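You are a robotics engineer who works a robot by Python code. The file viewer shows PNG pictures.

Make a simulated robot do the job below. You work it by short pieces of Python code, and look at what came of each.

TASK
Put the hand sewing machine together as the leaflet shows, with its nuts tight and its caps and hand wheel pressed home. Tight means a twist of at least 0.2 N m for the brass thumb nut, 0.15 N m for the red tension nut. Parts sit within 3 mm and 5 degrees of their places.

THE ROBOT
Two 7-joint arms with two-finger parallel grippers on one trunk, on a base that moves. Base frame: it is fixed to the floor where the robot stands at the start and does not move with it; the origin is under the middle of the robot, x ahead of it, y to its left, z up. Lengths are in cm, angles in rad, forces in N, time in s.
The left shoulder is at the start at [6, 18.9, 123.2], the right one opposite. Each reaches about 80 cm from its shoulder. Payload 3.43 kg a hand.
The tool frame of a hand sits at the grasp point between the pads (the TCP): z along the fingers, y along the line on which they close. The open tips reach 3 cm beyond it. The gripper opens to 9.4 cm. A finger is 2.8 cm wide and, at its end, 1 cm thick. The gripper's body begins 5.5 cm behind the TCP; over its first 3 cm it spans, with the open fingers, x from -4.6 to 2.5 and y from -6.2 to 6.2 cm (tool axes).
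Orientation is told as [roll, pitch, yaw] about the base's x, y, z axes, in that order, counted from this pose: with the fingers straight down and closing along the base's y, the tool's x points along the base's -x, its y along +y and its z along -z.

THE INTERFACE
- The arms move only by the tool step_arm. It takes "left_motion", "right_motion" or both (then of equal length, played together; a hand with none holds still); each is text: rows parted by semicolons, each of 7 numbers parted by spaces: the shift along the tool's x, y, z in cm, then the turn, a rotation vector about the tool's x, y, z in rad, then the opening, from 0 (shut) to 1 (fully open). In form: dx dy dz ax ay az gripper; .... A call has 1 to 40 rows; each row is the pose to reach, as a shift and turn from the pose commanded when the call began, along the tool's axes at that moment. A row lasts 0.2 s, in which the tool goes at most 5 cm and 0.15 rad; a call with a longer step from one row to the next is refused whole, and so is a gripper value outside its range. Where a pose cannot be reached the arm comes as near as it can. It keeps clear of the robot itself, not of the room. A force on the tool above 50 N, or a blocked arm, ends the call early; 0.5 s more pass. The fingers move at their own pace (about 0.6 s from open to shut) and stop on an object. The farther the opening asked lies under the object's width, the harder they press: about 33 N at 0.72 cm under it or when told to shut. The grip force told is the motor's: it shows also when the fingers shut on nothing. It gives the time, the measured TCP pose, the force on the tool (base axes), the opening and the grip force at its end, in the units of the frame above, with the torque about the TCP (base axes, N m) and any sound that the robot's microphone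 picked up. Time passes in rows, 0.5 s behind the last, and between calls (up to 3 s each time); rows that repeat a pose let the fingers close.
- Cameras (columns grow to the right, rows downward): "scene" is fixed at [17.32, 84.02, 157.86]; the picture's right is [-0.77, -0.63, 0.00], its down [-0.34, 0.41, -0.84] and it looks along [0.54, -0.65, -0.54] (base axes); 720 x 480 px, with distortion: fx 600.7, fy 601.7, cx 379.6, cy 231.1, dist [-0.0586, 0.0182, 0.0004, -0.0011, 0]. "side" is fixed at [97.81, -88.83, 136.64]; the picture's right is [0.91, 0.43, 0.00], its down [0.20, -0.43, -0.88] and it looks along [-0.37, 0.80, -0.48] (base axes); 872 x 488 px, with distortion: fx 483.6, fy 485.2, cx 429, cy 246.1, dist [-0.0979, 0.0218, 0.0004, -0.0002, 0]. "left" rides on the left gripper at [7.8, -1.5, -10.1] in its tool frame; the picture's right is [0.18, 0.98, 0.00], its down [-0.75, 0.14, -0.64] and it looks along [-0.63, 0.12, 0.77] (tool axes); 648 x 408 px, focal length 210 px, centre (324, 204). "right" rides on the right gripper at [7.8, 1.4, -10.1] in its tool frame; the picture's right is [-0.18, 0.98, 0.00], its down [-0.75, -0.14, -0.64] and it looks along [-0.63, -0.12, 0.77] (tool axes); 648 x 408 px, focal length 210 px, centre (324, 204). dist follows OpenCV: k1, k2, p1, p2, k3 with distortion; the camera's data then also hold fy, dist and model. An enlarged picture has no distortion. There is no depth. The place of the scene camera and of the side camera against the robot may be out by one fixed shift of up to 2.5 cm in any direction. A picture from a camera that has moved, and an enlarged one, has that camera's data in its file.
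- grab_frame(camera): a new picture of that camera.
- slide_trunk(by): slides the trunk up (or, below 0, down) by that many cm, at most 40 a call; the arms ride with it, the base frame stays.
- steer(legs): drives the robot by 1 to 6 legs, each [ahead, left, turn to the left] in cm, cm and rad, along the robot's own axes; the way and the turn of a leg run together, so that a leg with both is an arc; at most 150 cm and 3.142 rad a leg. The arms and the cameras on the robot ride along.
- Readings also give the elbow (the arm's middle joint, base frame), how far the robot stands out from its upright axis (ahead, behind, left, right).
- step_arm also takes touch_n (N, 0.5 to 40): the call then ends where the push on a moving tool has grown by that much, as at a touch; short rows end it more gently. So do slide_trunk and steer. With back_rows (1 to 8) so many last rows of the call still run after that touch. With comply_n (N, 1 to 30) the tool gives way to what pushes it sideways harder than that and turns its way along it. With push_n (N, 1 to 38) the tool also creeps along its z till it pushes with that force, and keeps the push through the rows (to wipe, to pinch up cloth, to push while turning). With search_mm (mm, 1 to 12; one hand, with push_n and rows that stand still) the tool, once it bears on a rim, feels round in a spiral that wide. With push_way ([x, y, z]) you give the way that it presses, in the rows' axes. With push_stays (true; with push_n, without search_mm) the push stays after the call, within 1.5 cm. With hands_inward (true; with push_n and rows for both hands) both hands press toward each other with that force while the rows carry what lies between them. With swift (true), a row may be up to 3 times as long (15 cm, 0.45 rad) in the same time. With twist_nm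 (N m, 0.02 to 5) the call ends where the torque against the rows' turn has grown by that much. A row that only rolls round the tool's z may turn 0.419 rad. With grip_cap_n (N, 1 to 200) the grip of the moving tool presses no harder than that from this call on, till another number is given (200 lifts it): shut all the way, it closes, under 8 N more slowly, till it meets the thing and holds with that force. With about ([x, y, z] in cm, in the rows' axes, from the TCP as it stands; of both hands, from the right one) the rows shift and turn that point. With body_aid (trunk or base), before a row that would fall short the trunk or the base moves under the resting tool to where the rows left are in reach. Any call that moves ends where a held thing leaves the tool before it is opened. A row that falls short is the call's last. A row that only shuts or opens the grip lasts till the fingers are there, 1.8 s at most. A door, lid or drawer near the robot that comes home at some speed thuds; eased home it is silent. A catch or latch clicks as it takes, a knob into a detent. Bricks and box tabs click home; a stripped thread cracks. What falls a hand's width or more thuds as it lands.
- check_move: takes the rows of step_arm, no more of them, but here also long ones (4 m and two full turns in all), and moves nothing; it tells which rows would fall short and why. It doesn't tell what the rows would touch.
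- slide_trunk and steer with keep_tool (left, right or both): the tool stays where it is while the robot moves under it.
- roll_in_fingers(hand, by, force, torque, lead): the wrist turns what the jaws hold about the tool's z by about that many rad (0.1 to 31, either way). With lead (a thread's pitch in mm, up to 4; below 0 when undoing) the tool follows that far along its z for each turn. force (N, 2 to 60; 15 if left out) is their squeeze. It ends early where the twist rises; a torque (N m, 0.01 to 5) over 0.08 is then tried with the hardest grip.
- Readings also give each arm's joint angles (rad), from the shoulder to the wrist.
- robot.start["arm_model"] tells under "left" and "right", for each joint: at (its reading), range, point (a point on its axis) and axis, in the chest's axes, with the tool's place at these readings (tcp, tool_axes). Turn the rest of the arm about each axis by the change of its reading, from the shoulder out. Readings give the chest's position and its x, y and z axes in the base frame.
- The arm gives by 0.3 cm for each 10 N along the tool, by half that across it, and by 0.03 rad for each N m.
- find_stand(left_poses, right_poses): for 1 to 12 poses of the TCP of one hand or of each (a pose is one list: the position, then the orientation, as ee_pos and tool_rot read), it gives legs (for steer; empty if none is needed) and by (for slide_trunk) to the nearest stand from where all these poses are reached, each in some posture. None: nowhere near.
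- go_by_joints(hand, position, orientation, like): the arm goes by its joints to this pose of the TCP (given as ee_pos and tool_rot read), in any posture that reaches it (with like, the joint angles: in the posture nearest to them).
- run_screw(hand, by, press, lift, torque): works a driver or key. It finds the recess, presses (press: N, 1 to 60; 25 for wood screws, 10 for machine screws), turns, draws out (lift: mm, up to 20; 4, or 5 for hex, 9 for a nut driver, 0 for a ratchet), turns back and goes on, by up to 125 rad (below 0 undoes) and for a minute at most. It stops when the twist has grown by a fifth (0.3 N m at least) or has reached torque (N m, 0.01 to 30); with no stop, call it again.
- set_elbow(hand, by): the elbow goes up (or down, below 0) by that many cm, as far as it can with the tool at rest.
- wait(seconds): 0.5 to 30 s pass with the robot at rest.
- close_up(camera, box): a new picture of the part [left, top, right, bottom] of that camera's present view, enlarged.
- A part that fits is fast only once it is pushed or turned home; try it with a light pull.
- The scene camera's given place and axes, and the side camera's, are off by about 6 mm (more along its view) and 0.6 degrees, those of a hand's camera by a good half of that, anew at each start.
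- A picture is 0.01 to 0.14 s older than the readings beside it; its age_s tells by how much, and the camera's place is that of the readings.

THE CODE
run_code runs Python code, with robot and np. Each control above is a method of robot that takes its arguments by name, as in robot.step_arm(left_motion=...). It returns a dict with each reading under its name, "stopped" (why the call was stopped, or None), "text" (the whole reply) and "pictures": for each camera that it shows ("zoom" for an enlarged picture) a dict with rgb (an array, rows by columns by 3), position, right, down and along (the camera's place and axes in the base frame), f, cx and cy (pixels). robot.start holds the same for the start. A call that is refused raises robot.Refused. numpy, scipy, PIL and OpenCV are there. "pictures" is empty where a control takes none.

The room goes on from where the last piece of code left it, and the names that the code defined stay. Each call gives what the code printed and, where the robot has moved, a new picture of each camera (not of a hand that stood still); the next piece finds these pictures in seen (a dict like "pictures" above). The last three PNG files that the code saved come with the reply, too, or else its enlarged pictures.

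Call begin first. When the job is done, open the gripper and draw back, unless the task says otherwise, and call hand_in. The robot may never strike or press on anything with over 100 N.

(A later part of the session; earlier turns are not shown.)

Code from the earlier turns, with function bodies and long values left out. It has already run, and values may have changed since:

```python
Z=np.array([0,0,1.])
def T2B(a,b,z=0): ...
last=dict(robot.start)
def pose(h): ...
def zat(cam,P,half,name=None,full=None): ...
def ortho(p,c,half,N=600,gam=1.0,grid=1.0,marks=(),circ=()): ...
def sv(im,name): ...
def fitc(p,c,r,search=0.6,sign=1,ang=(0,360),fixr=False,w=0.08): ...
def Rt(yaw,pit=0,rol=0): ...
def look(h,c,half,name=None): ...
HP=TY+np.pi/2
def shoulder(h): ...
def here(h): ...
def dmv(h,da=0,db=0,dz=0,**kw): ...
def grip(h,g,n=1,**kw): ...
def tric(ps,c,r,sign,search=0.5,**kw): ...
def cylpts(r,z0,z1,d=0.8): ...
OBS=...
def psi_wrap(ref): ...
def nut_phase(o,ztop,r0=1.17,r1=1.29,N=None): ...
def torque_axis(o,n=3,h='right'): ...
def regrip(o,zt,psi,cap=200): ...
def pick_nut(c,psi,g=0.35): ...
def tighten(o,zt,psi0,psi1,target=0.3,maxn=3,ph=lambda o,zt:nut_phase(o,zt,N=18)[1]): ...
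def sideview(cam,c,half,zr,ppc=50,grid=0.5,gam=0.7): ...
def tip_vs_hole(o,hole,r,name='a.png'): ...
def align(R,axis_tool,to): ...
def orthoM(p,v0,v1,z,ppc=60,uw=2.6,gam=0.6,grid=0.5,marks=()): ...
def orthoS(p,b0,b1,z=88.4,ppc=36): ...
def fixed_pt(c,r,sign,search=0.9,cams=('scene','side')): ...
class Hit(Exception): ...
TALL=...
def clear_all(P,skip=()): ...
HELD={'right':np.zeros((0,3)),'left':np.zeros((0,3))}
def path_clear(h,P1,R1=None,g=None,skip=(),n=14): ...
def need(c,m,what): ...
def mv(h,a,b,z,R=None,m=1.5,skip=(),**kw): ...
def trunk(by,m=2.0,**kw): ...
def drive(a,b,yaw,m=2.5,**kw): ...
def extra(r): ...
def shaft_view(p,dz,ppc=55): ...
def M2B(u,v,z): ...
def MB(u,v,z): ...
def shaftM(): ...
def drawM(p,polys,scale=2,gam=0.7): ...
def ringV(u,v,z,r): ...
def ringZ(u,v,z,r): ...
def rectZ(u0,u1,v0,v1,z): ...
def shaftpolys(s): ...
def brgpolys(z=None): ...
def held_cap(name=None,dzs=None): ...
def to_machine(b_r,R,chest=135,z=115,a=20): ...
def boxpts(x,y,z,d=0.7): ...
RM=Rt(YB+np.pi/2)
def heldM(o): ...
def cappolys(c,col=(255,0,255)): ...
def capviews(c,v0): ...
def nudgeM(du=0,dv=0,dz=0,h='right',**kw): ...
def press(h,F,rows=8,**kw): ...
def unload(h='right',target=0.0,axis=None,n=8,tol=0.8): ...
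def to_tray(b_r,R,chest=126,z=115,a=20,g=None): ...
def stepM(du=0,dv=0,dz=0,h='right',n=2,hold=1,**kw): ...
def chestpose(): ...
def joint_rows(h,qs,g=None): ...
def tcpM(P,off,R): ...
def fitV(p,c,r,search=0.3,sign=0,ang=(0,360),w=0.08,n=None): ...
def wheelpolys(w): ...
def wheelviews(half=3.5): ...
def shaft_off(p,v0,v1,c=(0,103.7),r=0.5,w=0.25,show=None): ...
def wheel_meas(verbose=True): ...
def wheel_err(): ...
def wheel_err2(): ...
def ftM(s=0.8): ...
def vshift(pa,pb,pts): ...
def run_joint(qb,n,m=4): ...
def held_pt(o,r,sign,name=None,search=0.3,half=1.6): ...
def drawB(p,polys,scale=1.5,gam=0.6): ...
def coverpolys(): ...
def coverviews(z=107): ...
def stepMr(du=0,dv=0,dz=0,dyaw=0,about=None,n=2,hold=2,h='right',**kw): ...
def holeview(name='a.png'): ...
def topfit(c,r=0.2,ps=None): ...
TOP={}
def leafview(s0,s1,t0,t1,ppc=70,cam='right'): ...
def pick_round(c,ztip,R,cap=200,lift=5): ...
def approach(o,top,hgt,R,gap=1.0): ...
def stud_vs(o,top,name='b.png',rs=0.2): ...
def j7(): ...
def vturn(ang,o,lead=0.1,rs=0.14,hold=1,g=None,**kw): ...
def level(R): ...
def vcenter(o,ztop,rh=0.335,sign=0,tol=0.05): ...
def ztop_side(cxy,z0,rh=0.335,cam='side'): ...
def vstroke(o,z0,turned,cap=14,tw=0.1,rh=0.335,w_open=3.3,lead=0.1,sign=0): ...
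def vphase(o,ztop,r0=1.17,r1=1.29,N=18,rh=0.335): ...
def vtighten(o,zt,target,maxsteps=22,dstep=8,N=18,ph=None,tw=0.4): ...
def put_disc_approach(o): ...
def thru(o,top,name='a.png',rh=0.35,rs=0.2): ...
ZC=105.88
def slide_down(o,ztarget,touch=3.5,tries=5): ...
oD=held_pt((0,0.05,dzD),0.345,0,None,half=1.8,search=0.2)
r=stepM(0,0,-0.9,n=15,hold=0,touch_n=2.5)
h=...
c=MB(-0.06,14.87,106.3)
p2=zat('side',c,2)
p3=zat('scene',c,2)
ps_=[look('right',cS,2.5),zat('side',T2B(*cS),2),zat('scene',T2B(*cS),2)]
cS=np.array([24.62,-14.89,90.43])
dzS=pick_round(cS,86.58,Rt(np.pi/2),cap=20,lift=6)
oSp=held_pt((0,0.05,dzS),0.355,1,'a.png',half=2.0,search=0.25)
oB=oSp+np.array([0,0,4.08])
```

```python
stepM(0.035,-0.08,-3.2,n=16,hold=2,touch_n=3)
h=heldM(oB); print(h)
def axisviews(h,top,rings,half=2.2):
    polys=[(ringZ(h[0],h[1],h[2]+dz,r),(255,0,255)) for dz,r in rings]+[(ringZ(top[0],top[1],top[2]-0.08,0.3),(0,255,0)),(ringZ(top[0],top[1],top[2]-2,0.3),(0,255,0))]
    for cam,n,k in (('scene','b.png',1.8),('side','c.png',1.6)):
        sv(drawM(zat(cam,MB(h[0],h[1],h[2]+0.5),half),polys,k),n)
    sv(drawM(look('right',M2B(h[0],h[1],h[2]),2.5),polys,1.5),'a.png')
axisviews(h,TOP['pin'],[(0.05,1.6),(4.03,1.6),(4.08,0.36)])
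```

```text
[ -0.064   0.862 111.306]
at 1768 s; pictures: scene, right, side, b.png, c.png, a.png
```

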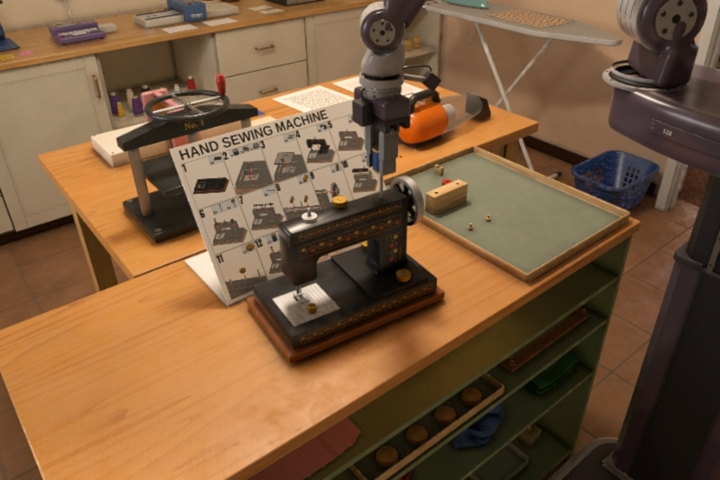

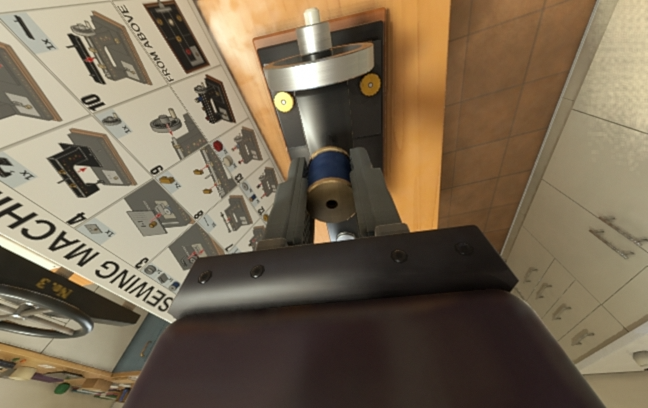

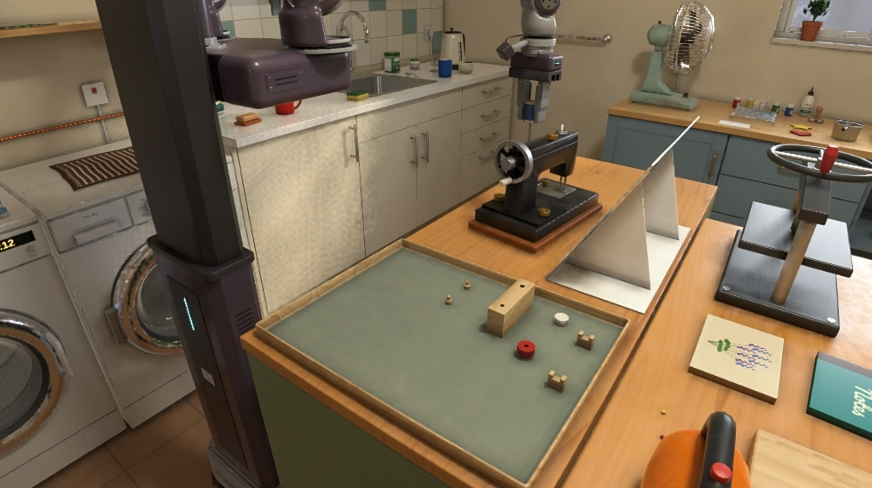

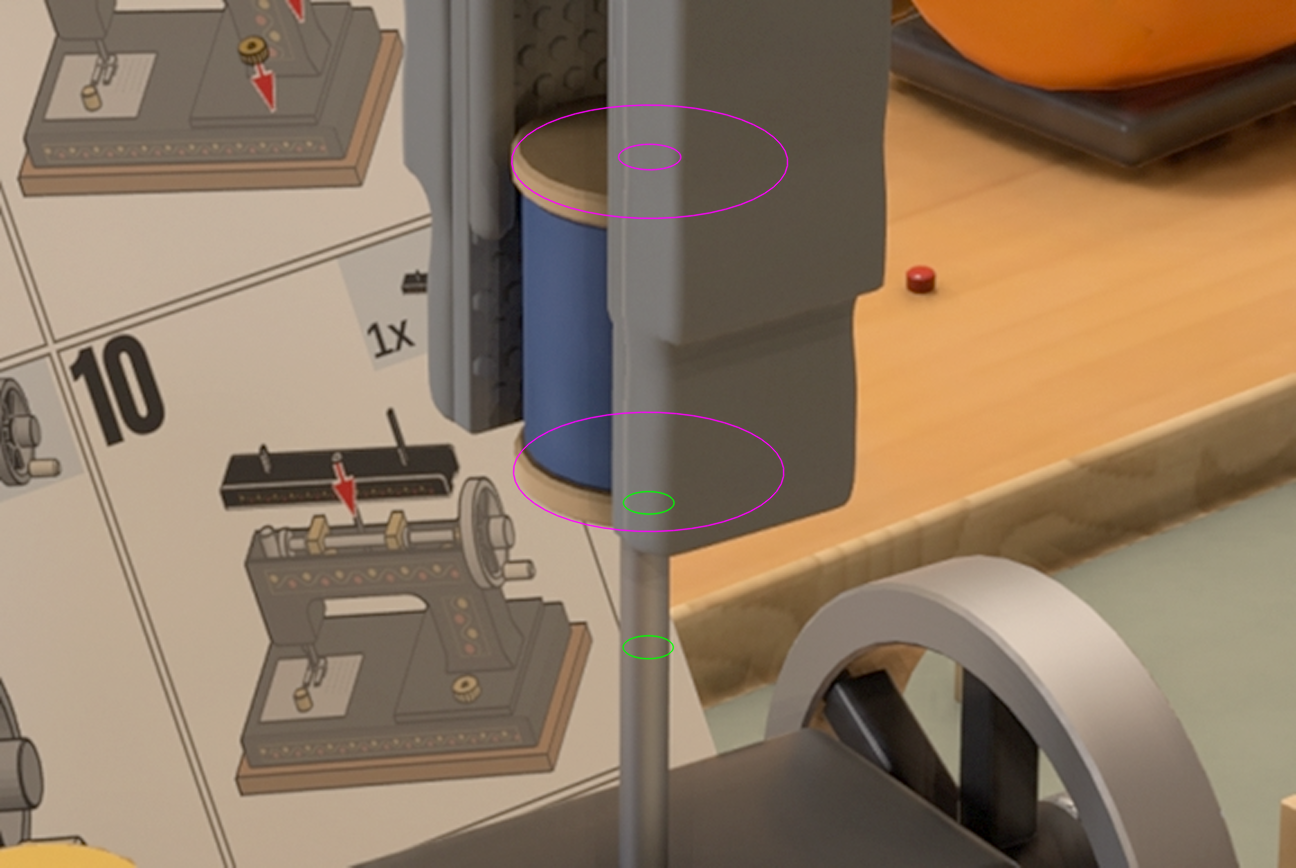

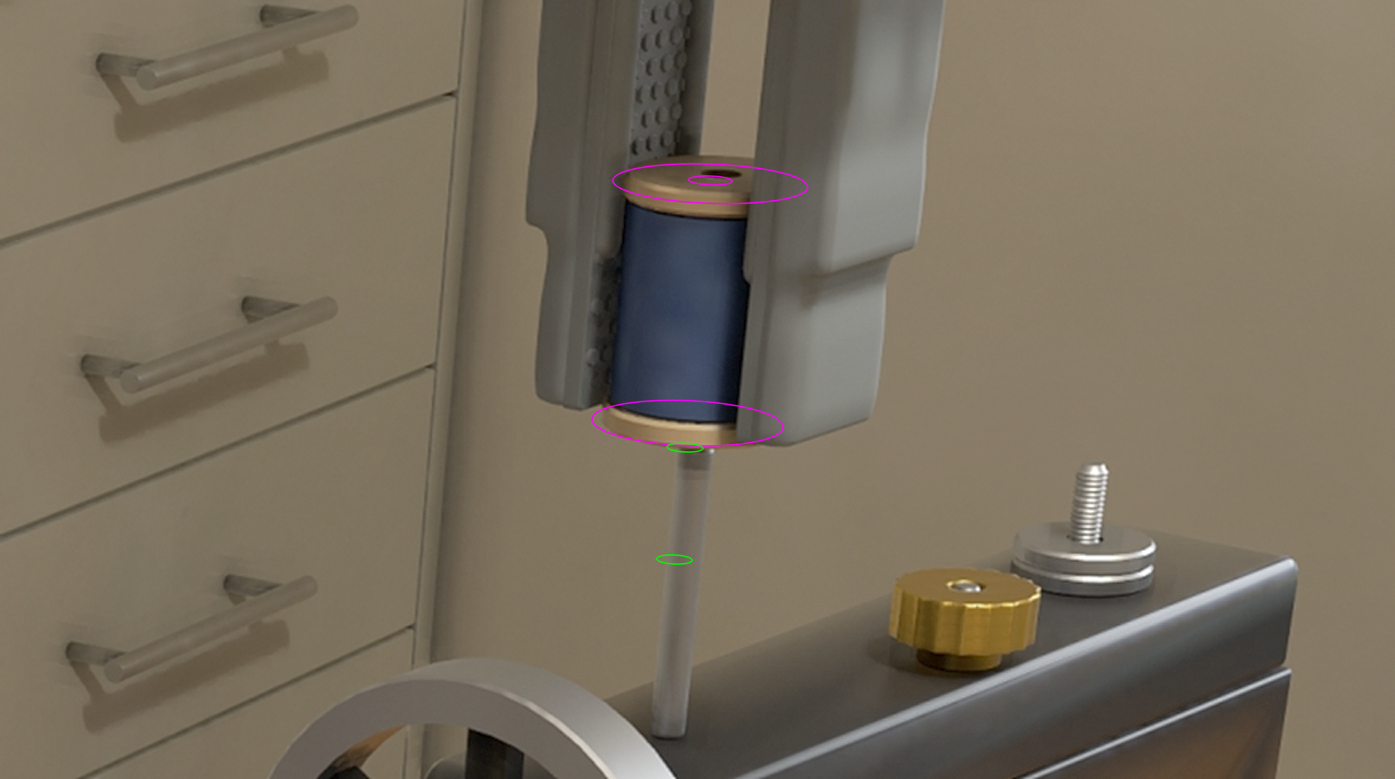

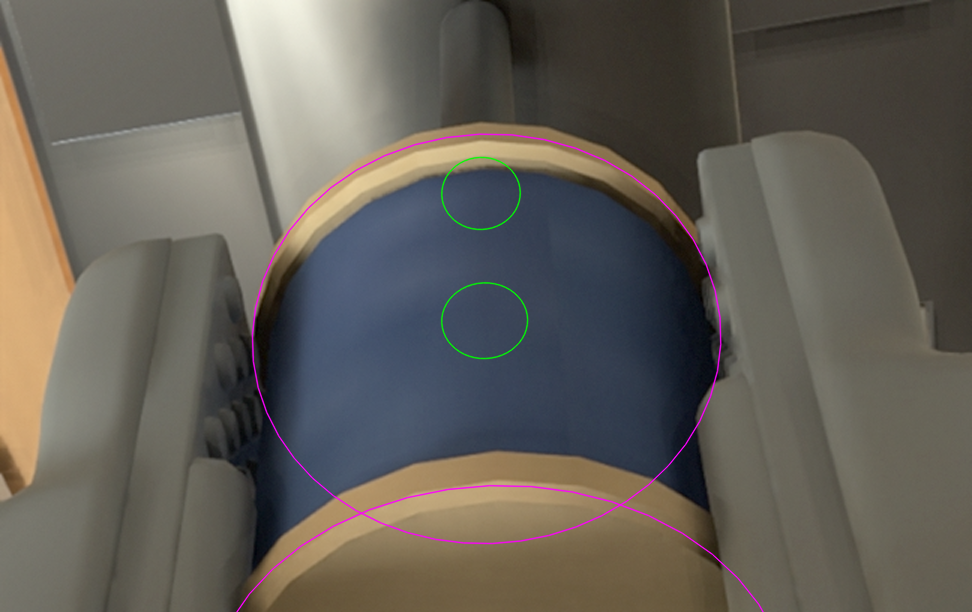

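```python
r=stepM(0,0,-1.0,n=16,hold=0,touch_n=2.5); h=heldM(oB); print(h,r['right_ft_force'])
if h[2]<110.75:
    h=slide_down(oB,108.3); h=slide_down(oB,ZC-0.05)
print(h,ftM())
zat('side',MB(h[0],h[1],h[2]+2),3,'b.png'); zat('scene',MB(h[0],h[1],h[2]+2),3,'c.png')
```

```text
[ -0.102   0.866 110.324] [1.5, 1.2, 0.1]
  at [ -0.132   0.877 108.349] F [0.7, 0.1, 0.6]
  stop: stopped in row 34 (right hand): the force on the tool changed by as much as was asked; the
  at [ -0.154   0.873 105.934] F [0.5, 0.2, 1.8]
  at [ -0.158   0.874 105.933] F [0.6, -0.1, 1.3]
  at [ -0.156   0.869 105.933] F [0.0, -0.2, 3.8]
[ -0.156   0.869 105.928] (array([0.769, 0.319, 3.72 ]), array([0.041, 0.066, 0.04 ]))
at 1790 s; pictures: scene, right, side, b.png, c.png
```

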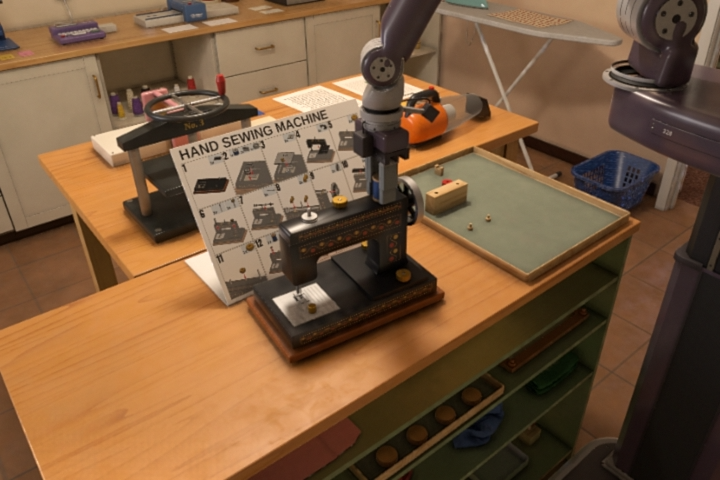

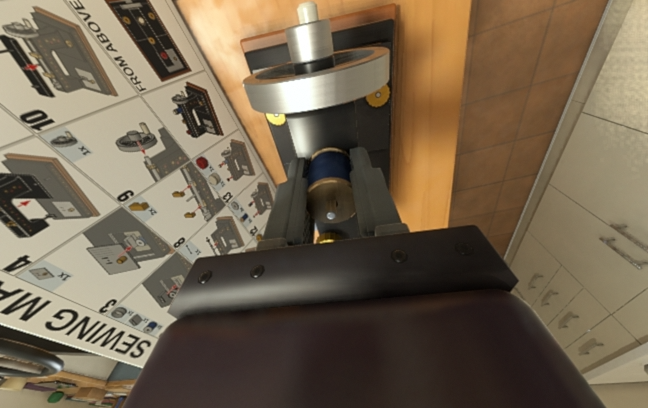

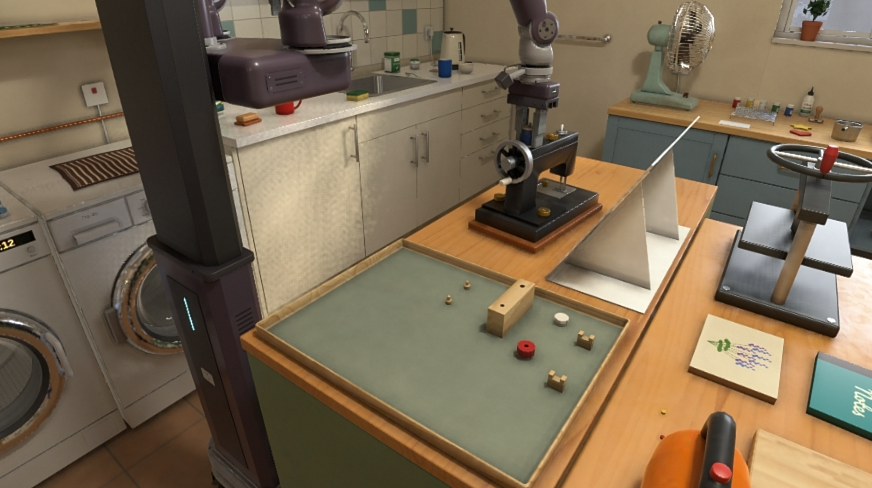

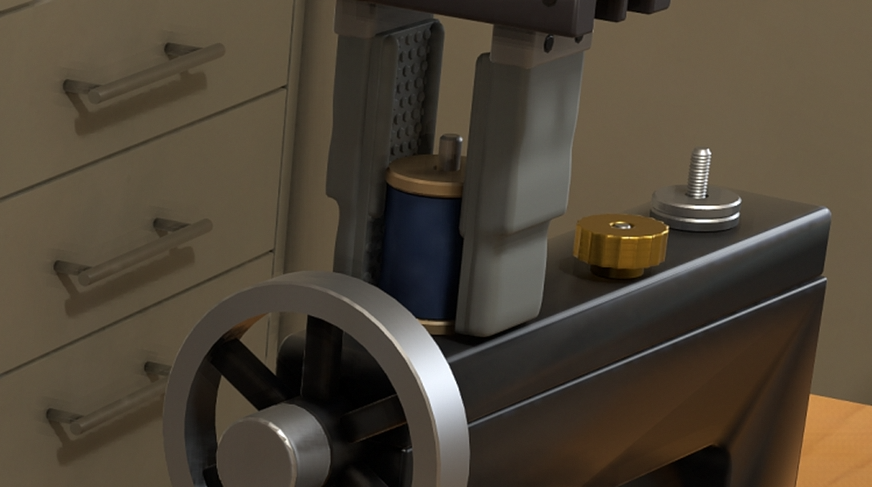

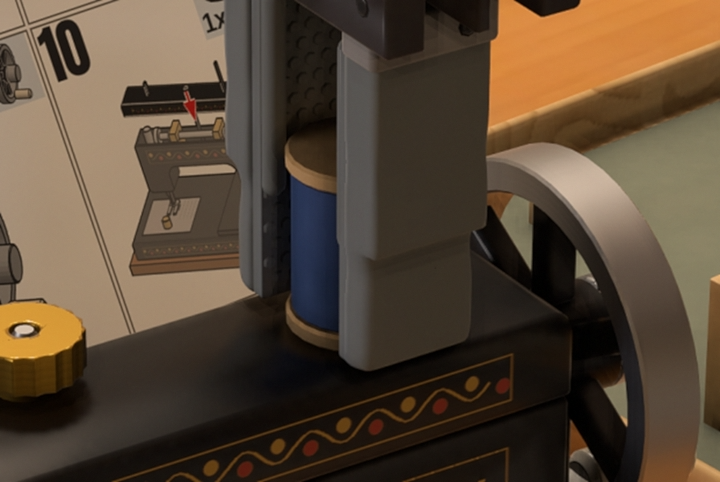

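```python
grip('right',4.3/9.4,2,quiet=True); HELD['right']=np.zeros((0,3))
dmv('right',dz=9,step_=1.5,touch_n=4)
OBS['spool']=((-1.7,-0.8,105.8),(1.55,2.5,110.05))
zat('scene',MB(0,8,106),10,'c.png')
def to_tray(b_r,R,chest=126,z=115,a=20,g=None,a_r=-26):
    t=here('right')
    if t[2]<z-0.5: mv('right',t[0],t[1],z,hold=0,m=0.3)
    s=shoulder('right'); mv('right',a,s[1]+29,max(z,t[2]),R,hold=0,g=g)
    drive(a_r,b_r,HP)
    trunk(chest-last['chest position'][2])
to_tray(-35,Rt(0.4),chest=124,z=118,g=3.8/9.4,a_r=-24.5)
cR=np.array([40.15,-13.93,88.05])
mv('right',cR[0],cR[1],103,Rt(np.pi/2),hold=0,m=1.5)
mv('right',cR[0],cR[1],95.5,Rt(np.pi/2),hold=2,m=0.8); print(last['right_joint angles'])
ps_=[look('right',cR,2.5),zat('side',T2B(*cR),2),zat('scene',T2B(*cR),2)]
cR=tric(ps_,cR,0.335,1,search=0.3)
sv(ortho(ps_[0],cR,2.0,500,0.8,0.5),'a.png'); sv(sideview('side',cR,2.5,(85.5,89.5),100),'b.png')
```

```text
robot at [-24.523 -35.243] 1.378 None
chest 124.03 None
[1.255, 0.883, 0.442, 1.134, -0.009, 0.684, -1.239]
[ 40.092 -14.02   88.002] res [0.073 0.056 0.029] r [np.float64(0.338), np.float64(0.334), np.float64(0.329)] score [np.float64(0.92), np.float64(0.97), np.float64(0.84)]
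at 1806 s; pictures: scene, right, left, side, c.png, a.png, b.png
```

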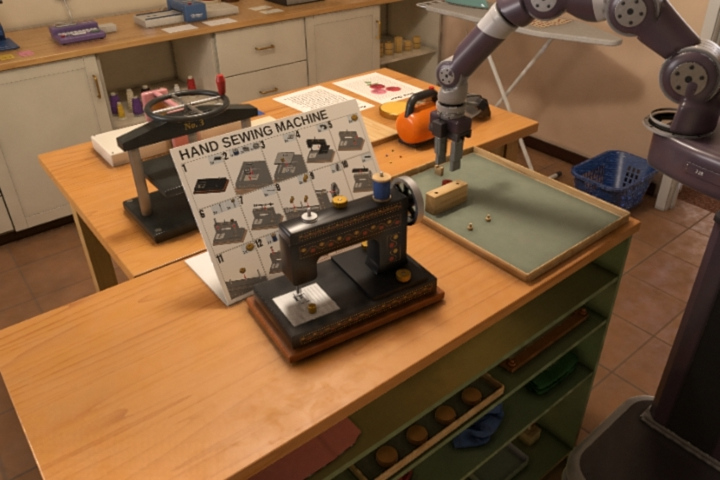

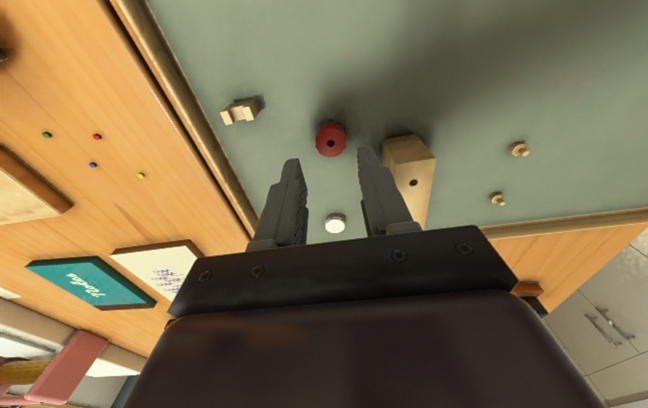

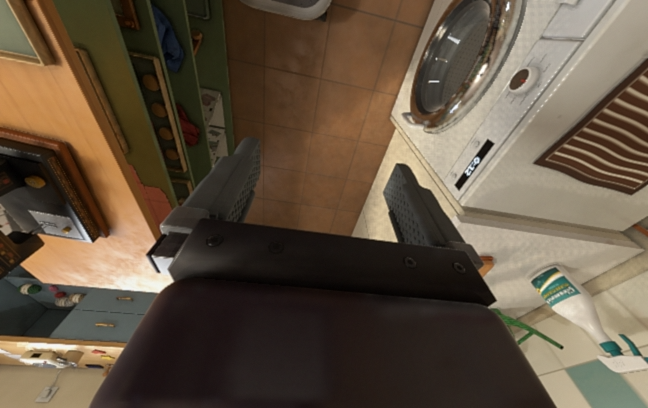

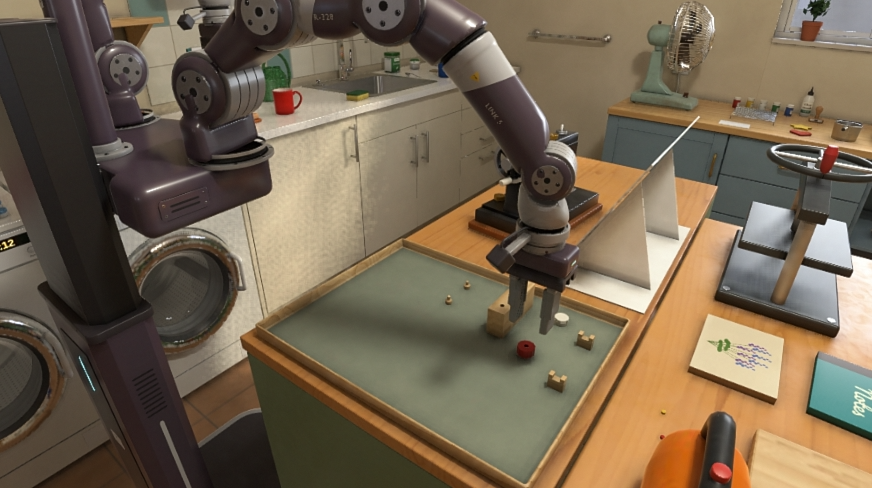

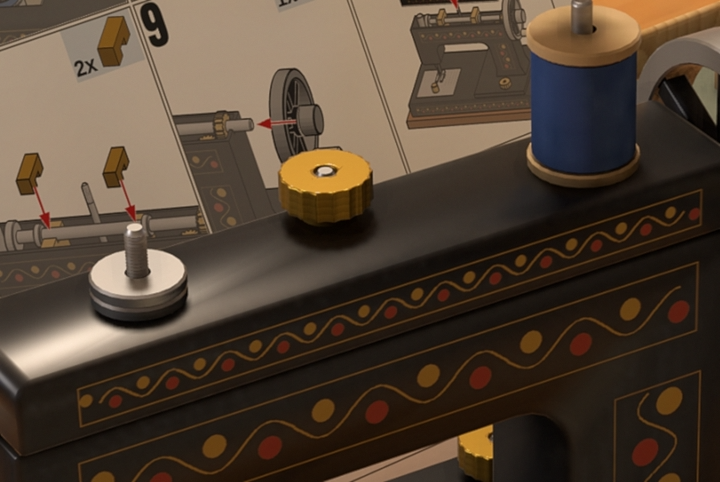

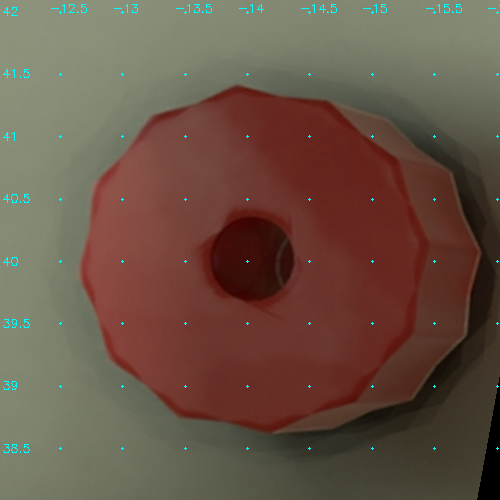

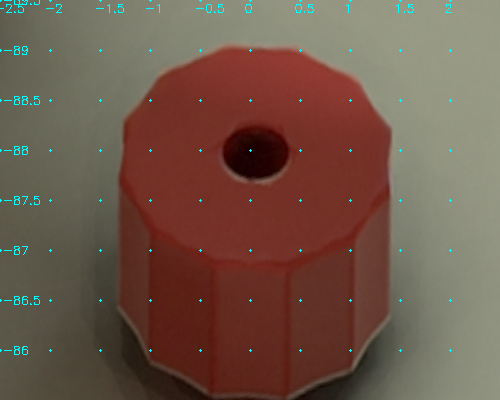

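```python
cR=np.array([40.06,-14.03,88.0]); Rr_=Rt(np.pi/2-0.175)
print(path_clear('right',T2B(cR[0],cR[1],89.75),Rr_,skip=('table',)))
dzR=pick_round(cR,86.75,Rr_,cap=200,lift=6)
oR=held_pt((0,0.05,dzR),0.335,1,'a.png',half=1.9,search=0.25)
zat('side',pose('right')[0]-2.3*Z,2,'c.png')
HELD['right']=cylpts(1.4,dzR,dzR+1.66,0.55)
t=here('right'); mv('right',t[0],t[1],106,hold=0)
s=shoulder('right'); mv('right',22,s[1]+28,107,RM,hold=0)
to_machine(0,RM,chest=136,z=119)
approach(oR,TOP['tstud'],1.65,RM,gap=3.1)
d,sc=stud_vs(oR,TOP['tstud']); print(last['right_joint angles'])
```

```text
(np.float64(0.75), 'table')
servo [ 40.131 -14.076  91.563] err [ 0.022 -0.037 -0.037]
at [ 40.154 -13.907  89.883] F [-0.2, -0.6, 0.7] free
servo [ 40.079 -14.045  89.793] err [-0.03  -0.006  0.043]
right pos [87.33, -31.9, 89.78] rpy [-0.005, -0.003, 1.205] F [0.3, -0.3, 1.5] M [-0.02, -0.01, -0.01] w 2.62 gf 8.8 stop: None
right pos [87.33, -31.89, 89.78] rpy [-0.002, -0.005, 1.205] F [-1.0, -0.8, 2.1] M [0.04, 0.02, 0.03] w 2.58 gf 31.8 stop: None
right pos [87.2, -31.92, 95.76] rpy [-0.004, -0.005, 1.205] F [0.4, 0.4, 0.4] M [-0.02, 0.0, 0.01] w 2.58 gf 31.7 stop: None
held [-0.091  0.078  1.805] [0.374 0.009 0.884]
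chest 135.77 None
robot at [-25.804   0.142] 1.372 None
servo [ 20.83   38.968 114.634] err [-0.045 -0.02  -0.022]
stud [  0.138  15.053 108.101] [0.156 0.016 0.409] held [ -0.107  14.843 112.83 ] diff [0.245 0.209]
[0.707, 0.541, 0.504, 1.438, 0.007, 0.658, -0.588]
at 1826 s; pictures: scene, right, left, side, a.png, c.png, b.png
```

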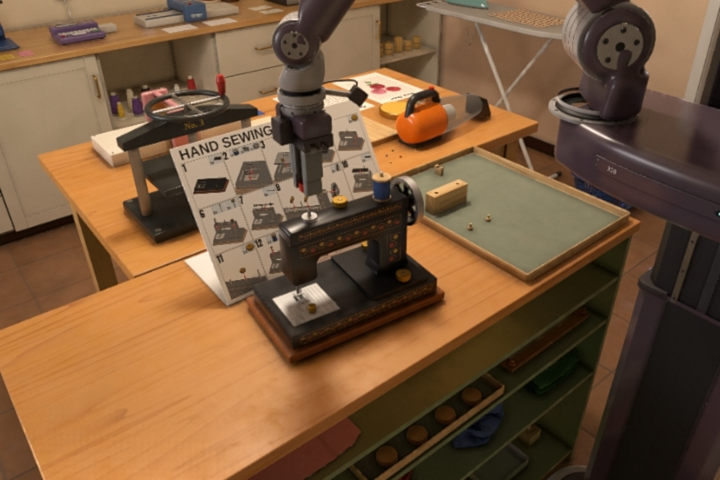

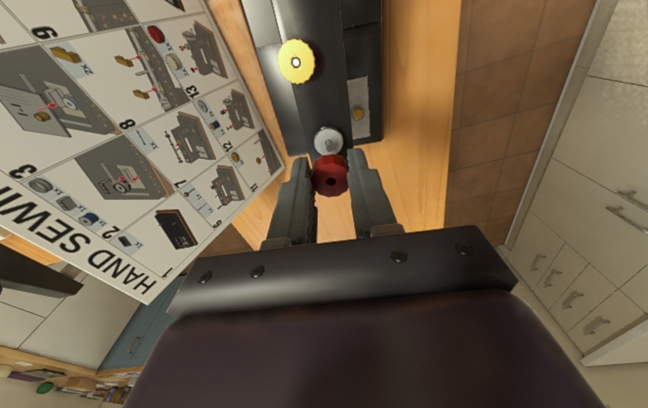

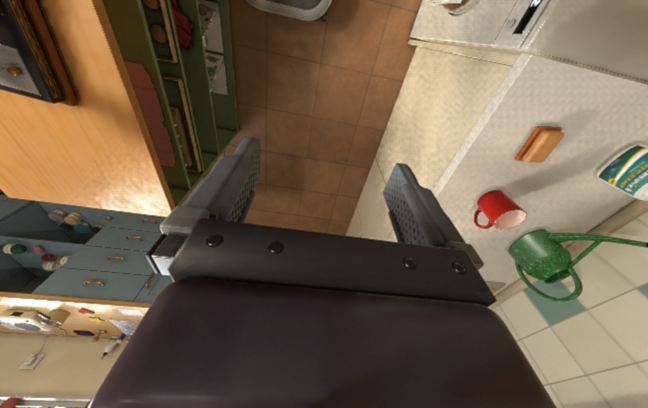

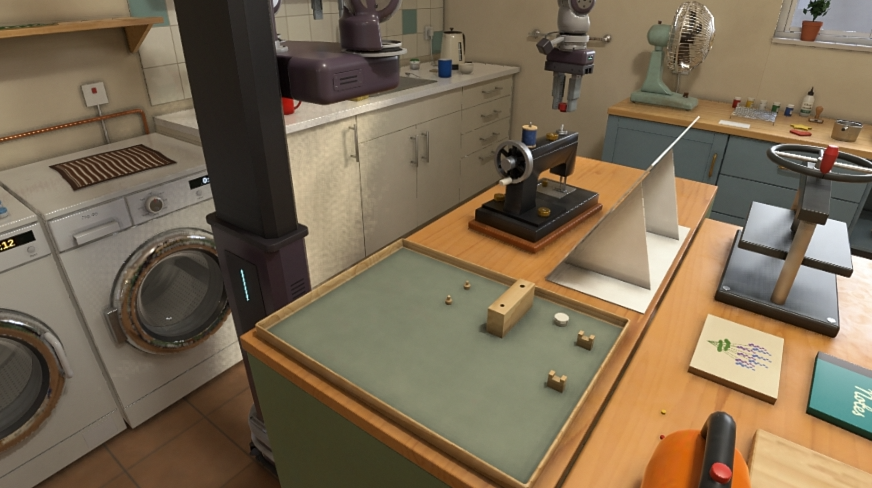

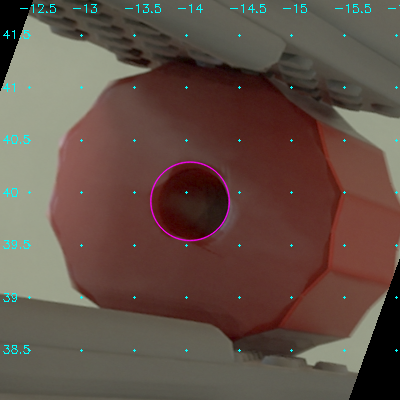

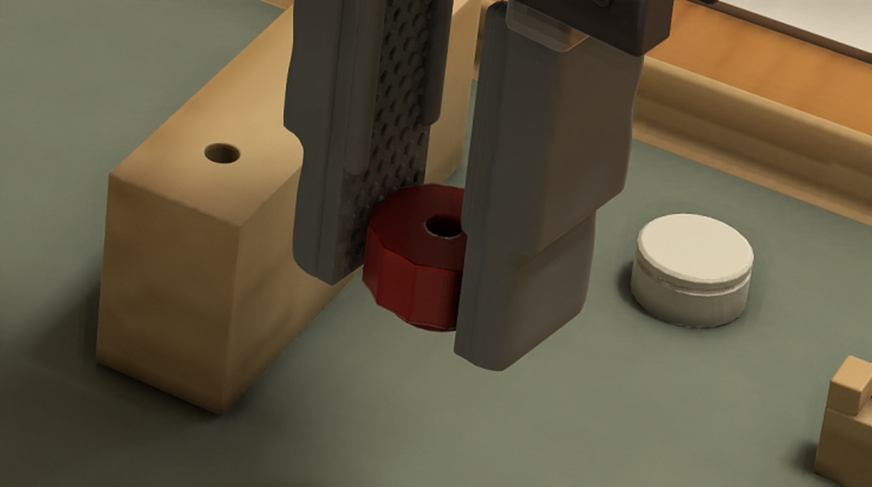

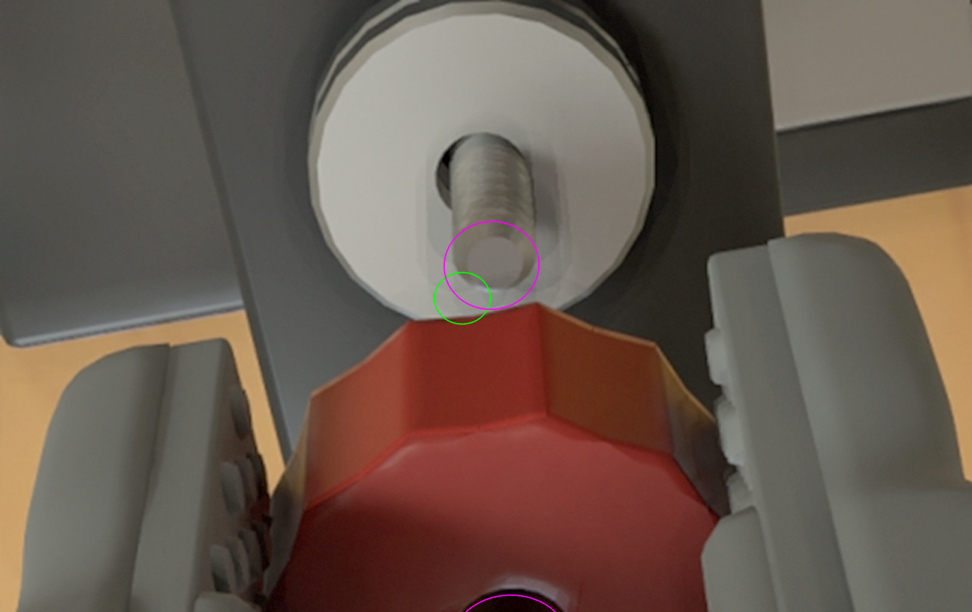

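```python
stepM(-0.01,0,-2.85,n=14,hold=2,touch_n=3)
h=heldM(oR); print(h)
axisviews(h-[0,0,1.65],TOP['tstud'],[(0.35,1.38),(1.65,1.38),(1.65,0.34)])
r=stepM(0,0,-0.8,n=14,hold=0,touch_n=2.5); h=heldM(oR); print(h,r['right_ft_force'])
if h[2]<109.55:
    h=slide_down(oR,108.3)
print(h,ftM())
zat('side',MB(h[0],h[1],h[2]-1),2,'a.png')
```

```text
[ -0.191  14.781 109.861]
[ -0.104  14.868 109.207] [0.4, 0.0, 0.0]
  stop: stopped in row 10 (right hand): the force on the tool changed by as much as was asked; the
  at [ -0.062  14.921 108.634] F [0.4, 0.3, 1.7]
  stop: stopped in row 4 (right hand): the force on the tool changed by as much as was asked; the 
  at [ -0.06   14.916 108.634] F [1.5, 1.7, 1.9]
[ -0.06   14.916 108.634] (array([-0.774,  2.071,  1.76 ]), array([0.057, 0.051, 0.04 ]))
at 1839 s; pictures: scene, right, side, b.png, c.png, a.png
```

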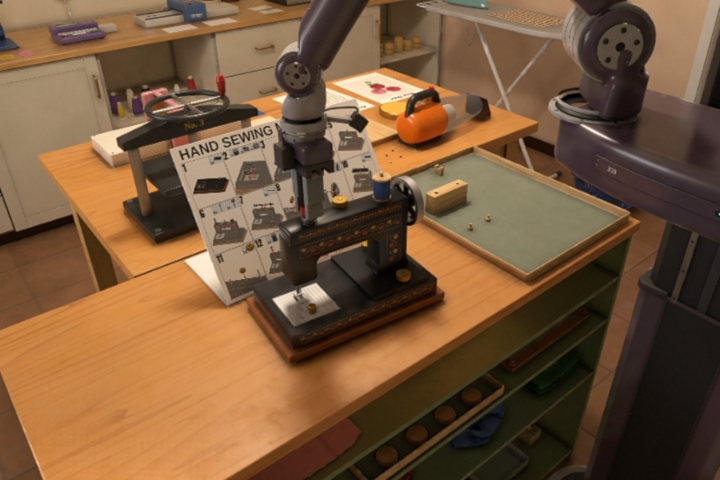

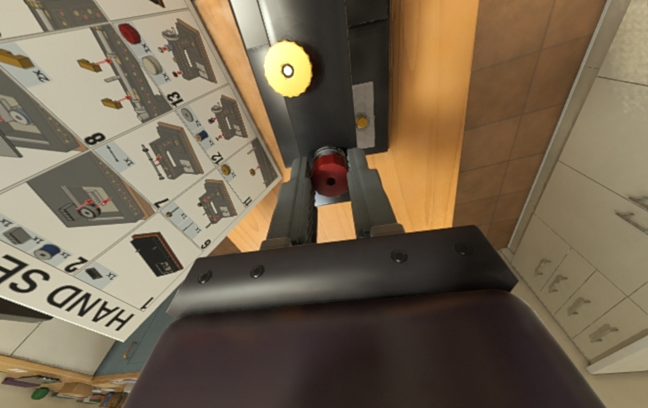

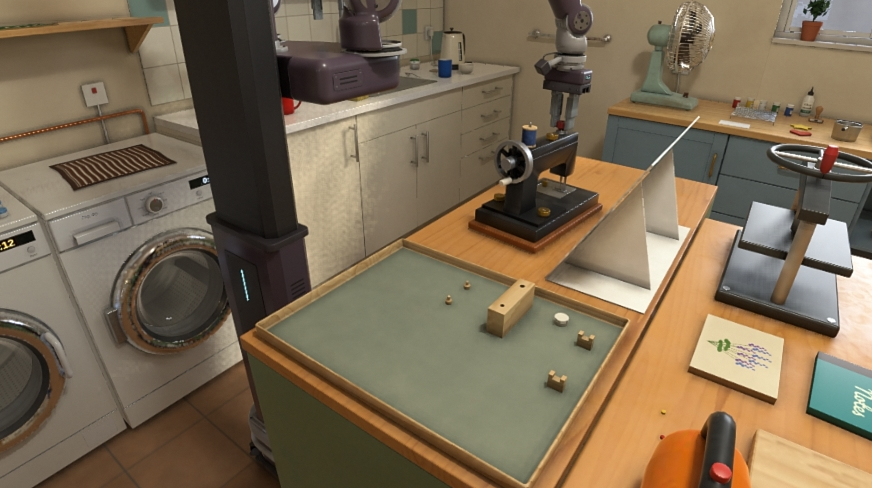

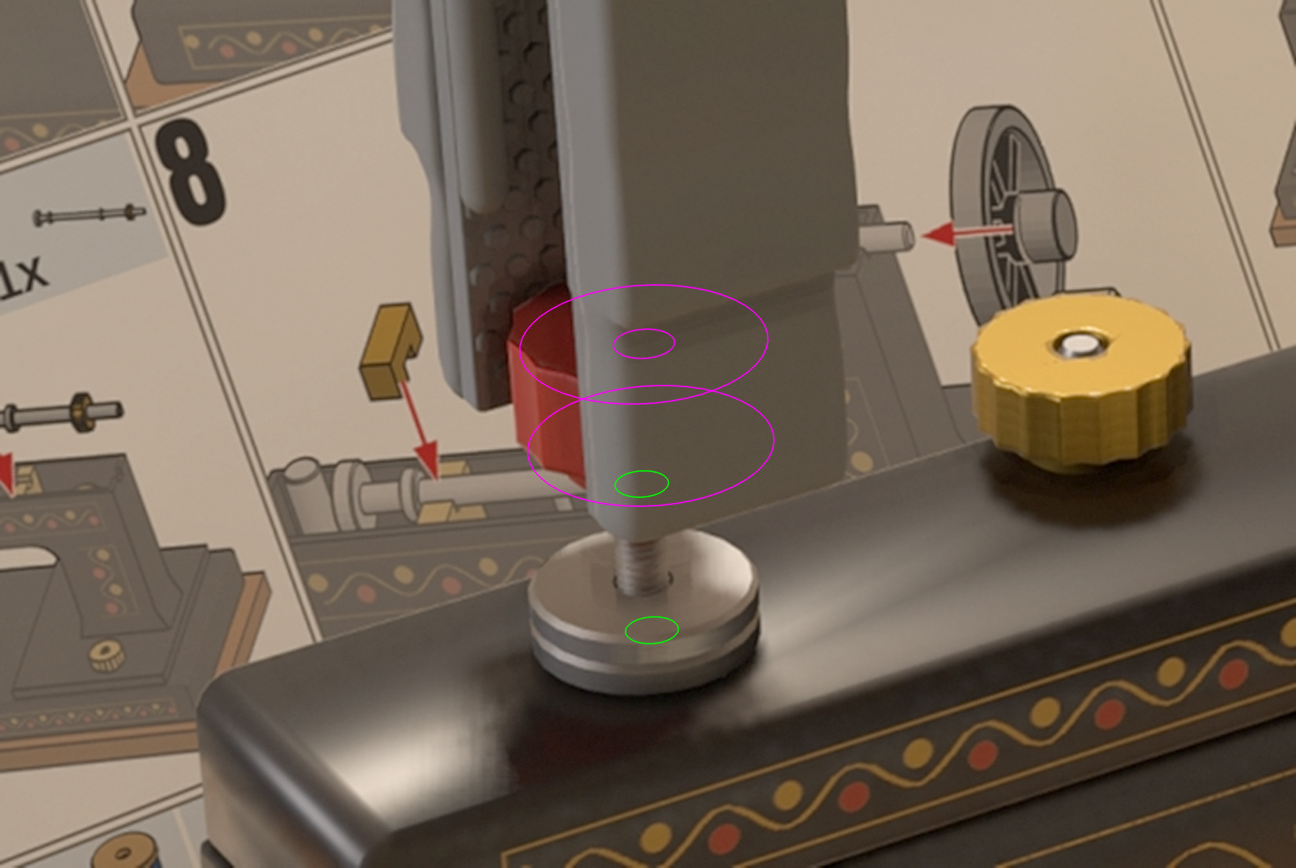

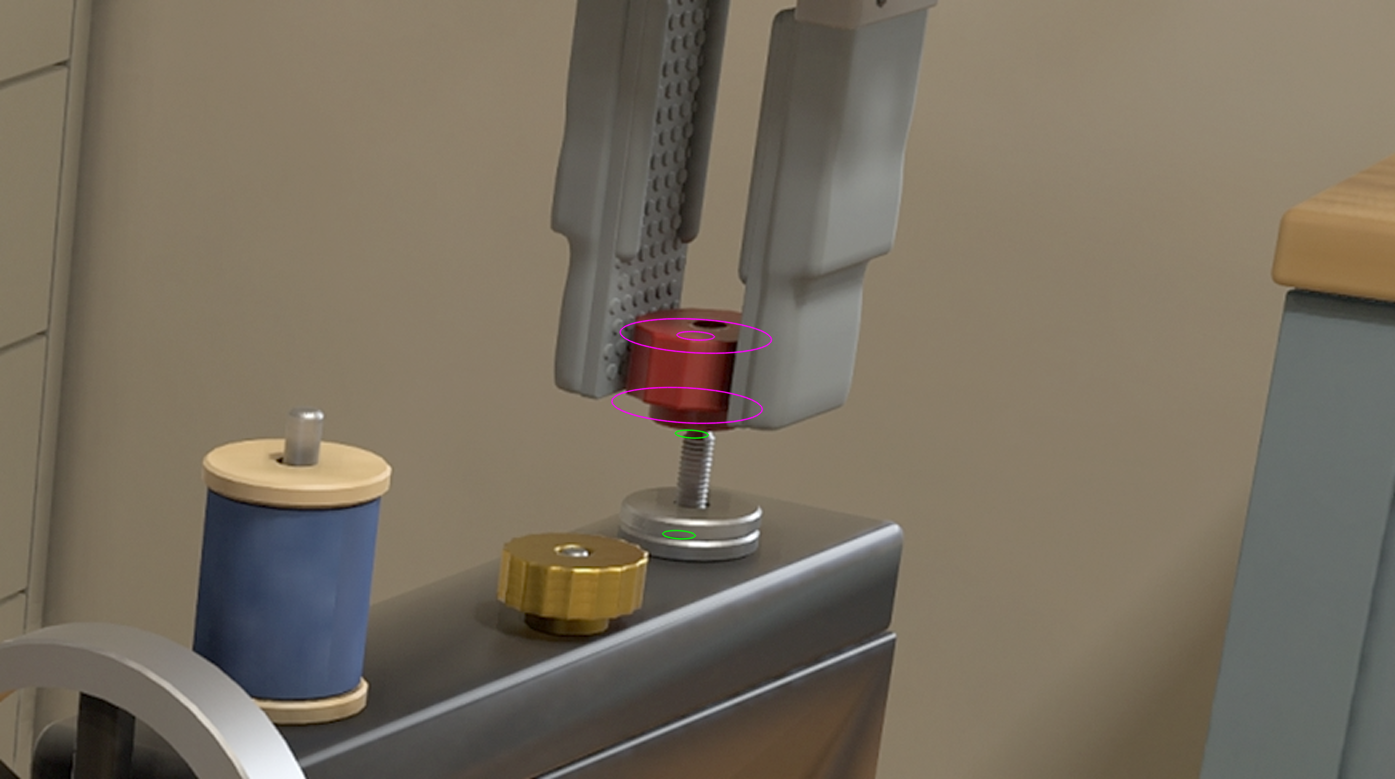

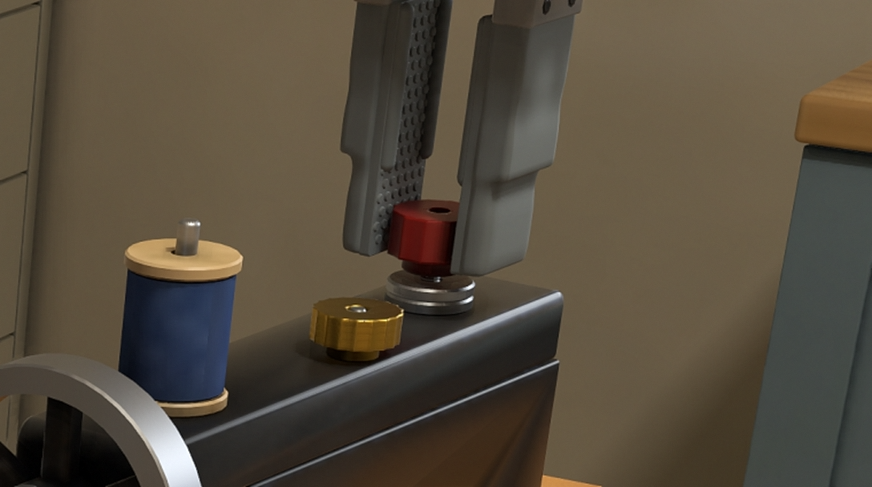

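```python
grip('right',0.1,1,quiet=True,grip_cap_n=14)
a0=j7(); r=vturn(2.6-a0,oR,twist_nm=0.09); turned=j7()-a0; print(turned,heldM(oR),ftM(),r['right_gripper_width'])
oRc=np.array([0.0,0.06,dzR])
st_=r['stopped']
for k in range(5):
    if st_: break
    turned,st_=vstroke(oRc,108.63,turned,tw=0.08,rh=0.35,w_open=3.6,sign=1)
c=MB(-0.06,14.87,107.6); zat('side',c,2.0,'b.png'); p=look('right',M2B(*heldM(oRc)),2,'a.png'); zat('scene',c,2.0,'c.png')
```

```text
3.201 [  0.038  14.831 108.605] (array([ 3.572, -3.859,  1.33 ]), array([0.016, 0.016, 0.   ])) 2.62
turned 1.33 rev z 108.41 F [0.063 0.822 0.28 ] Mz -0.02 w 2.69
turned 2.16 rev z 108.48 F [ 3.159 -0.813 -0.19 ] Mz -0.03 w 2.72
  stop: stopped in row 13 (right hand): the torque grew by the amount asked; the commanded pose is
turned 2.85 rev z 108.37 F [ 0.667  0.465 -0.31 ] Mz -0.06 w 2.65
at 1907 s; pictures: scene, right, side, b.png, a.png, c.png
```

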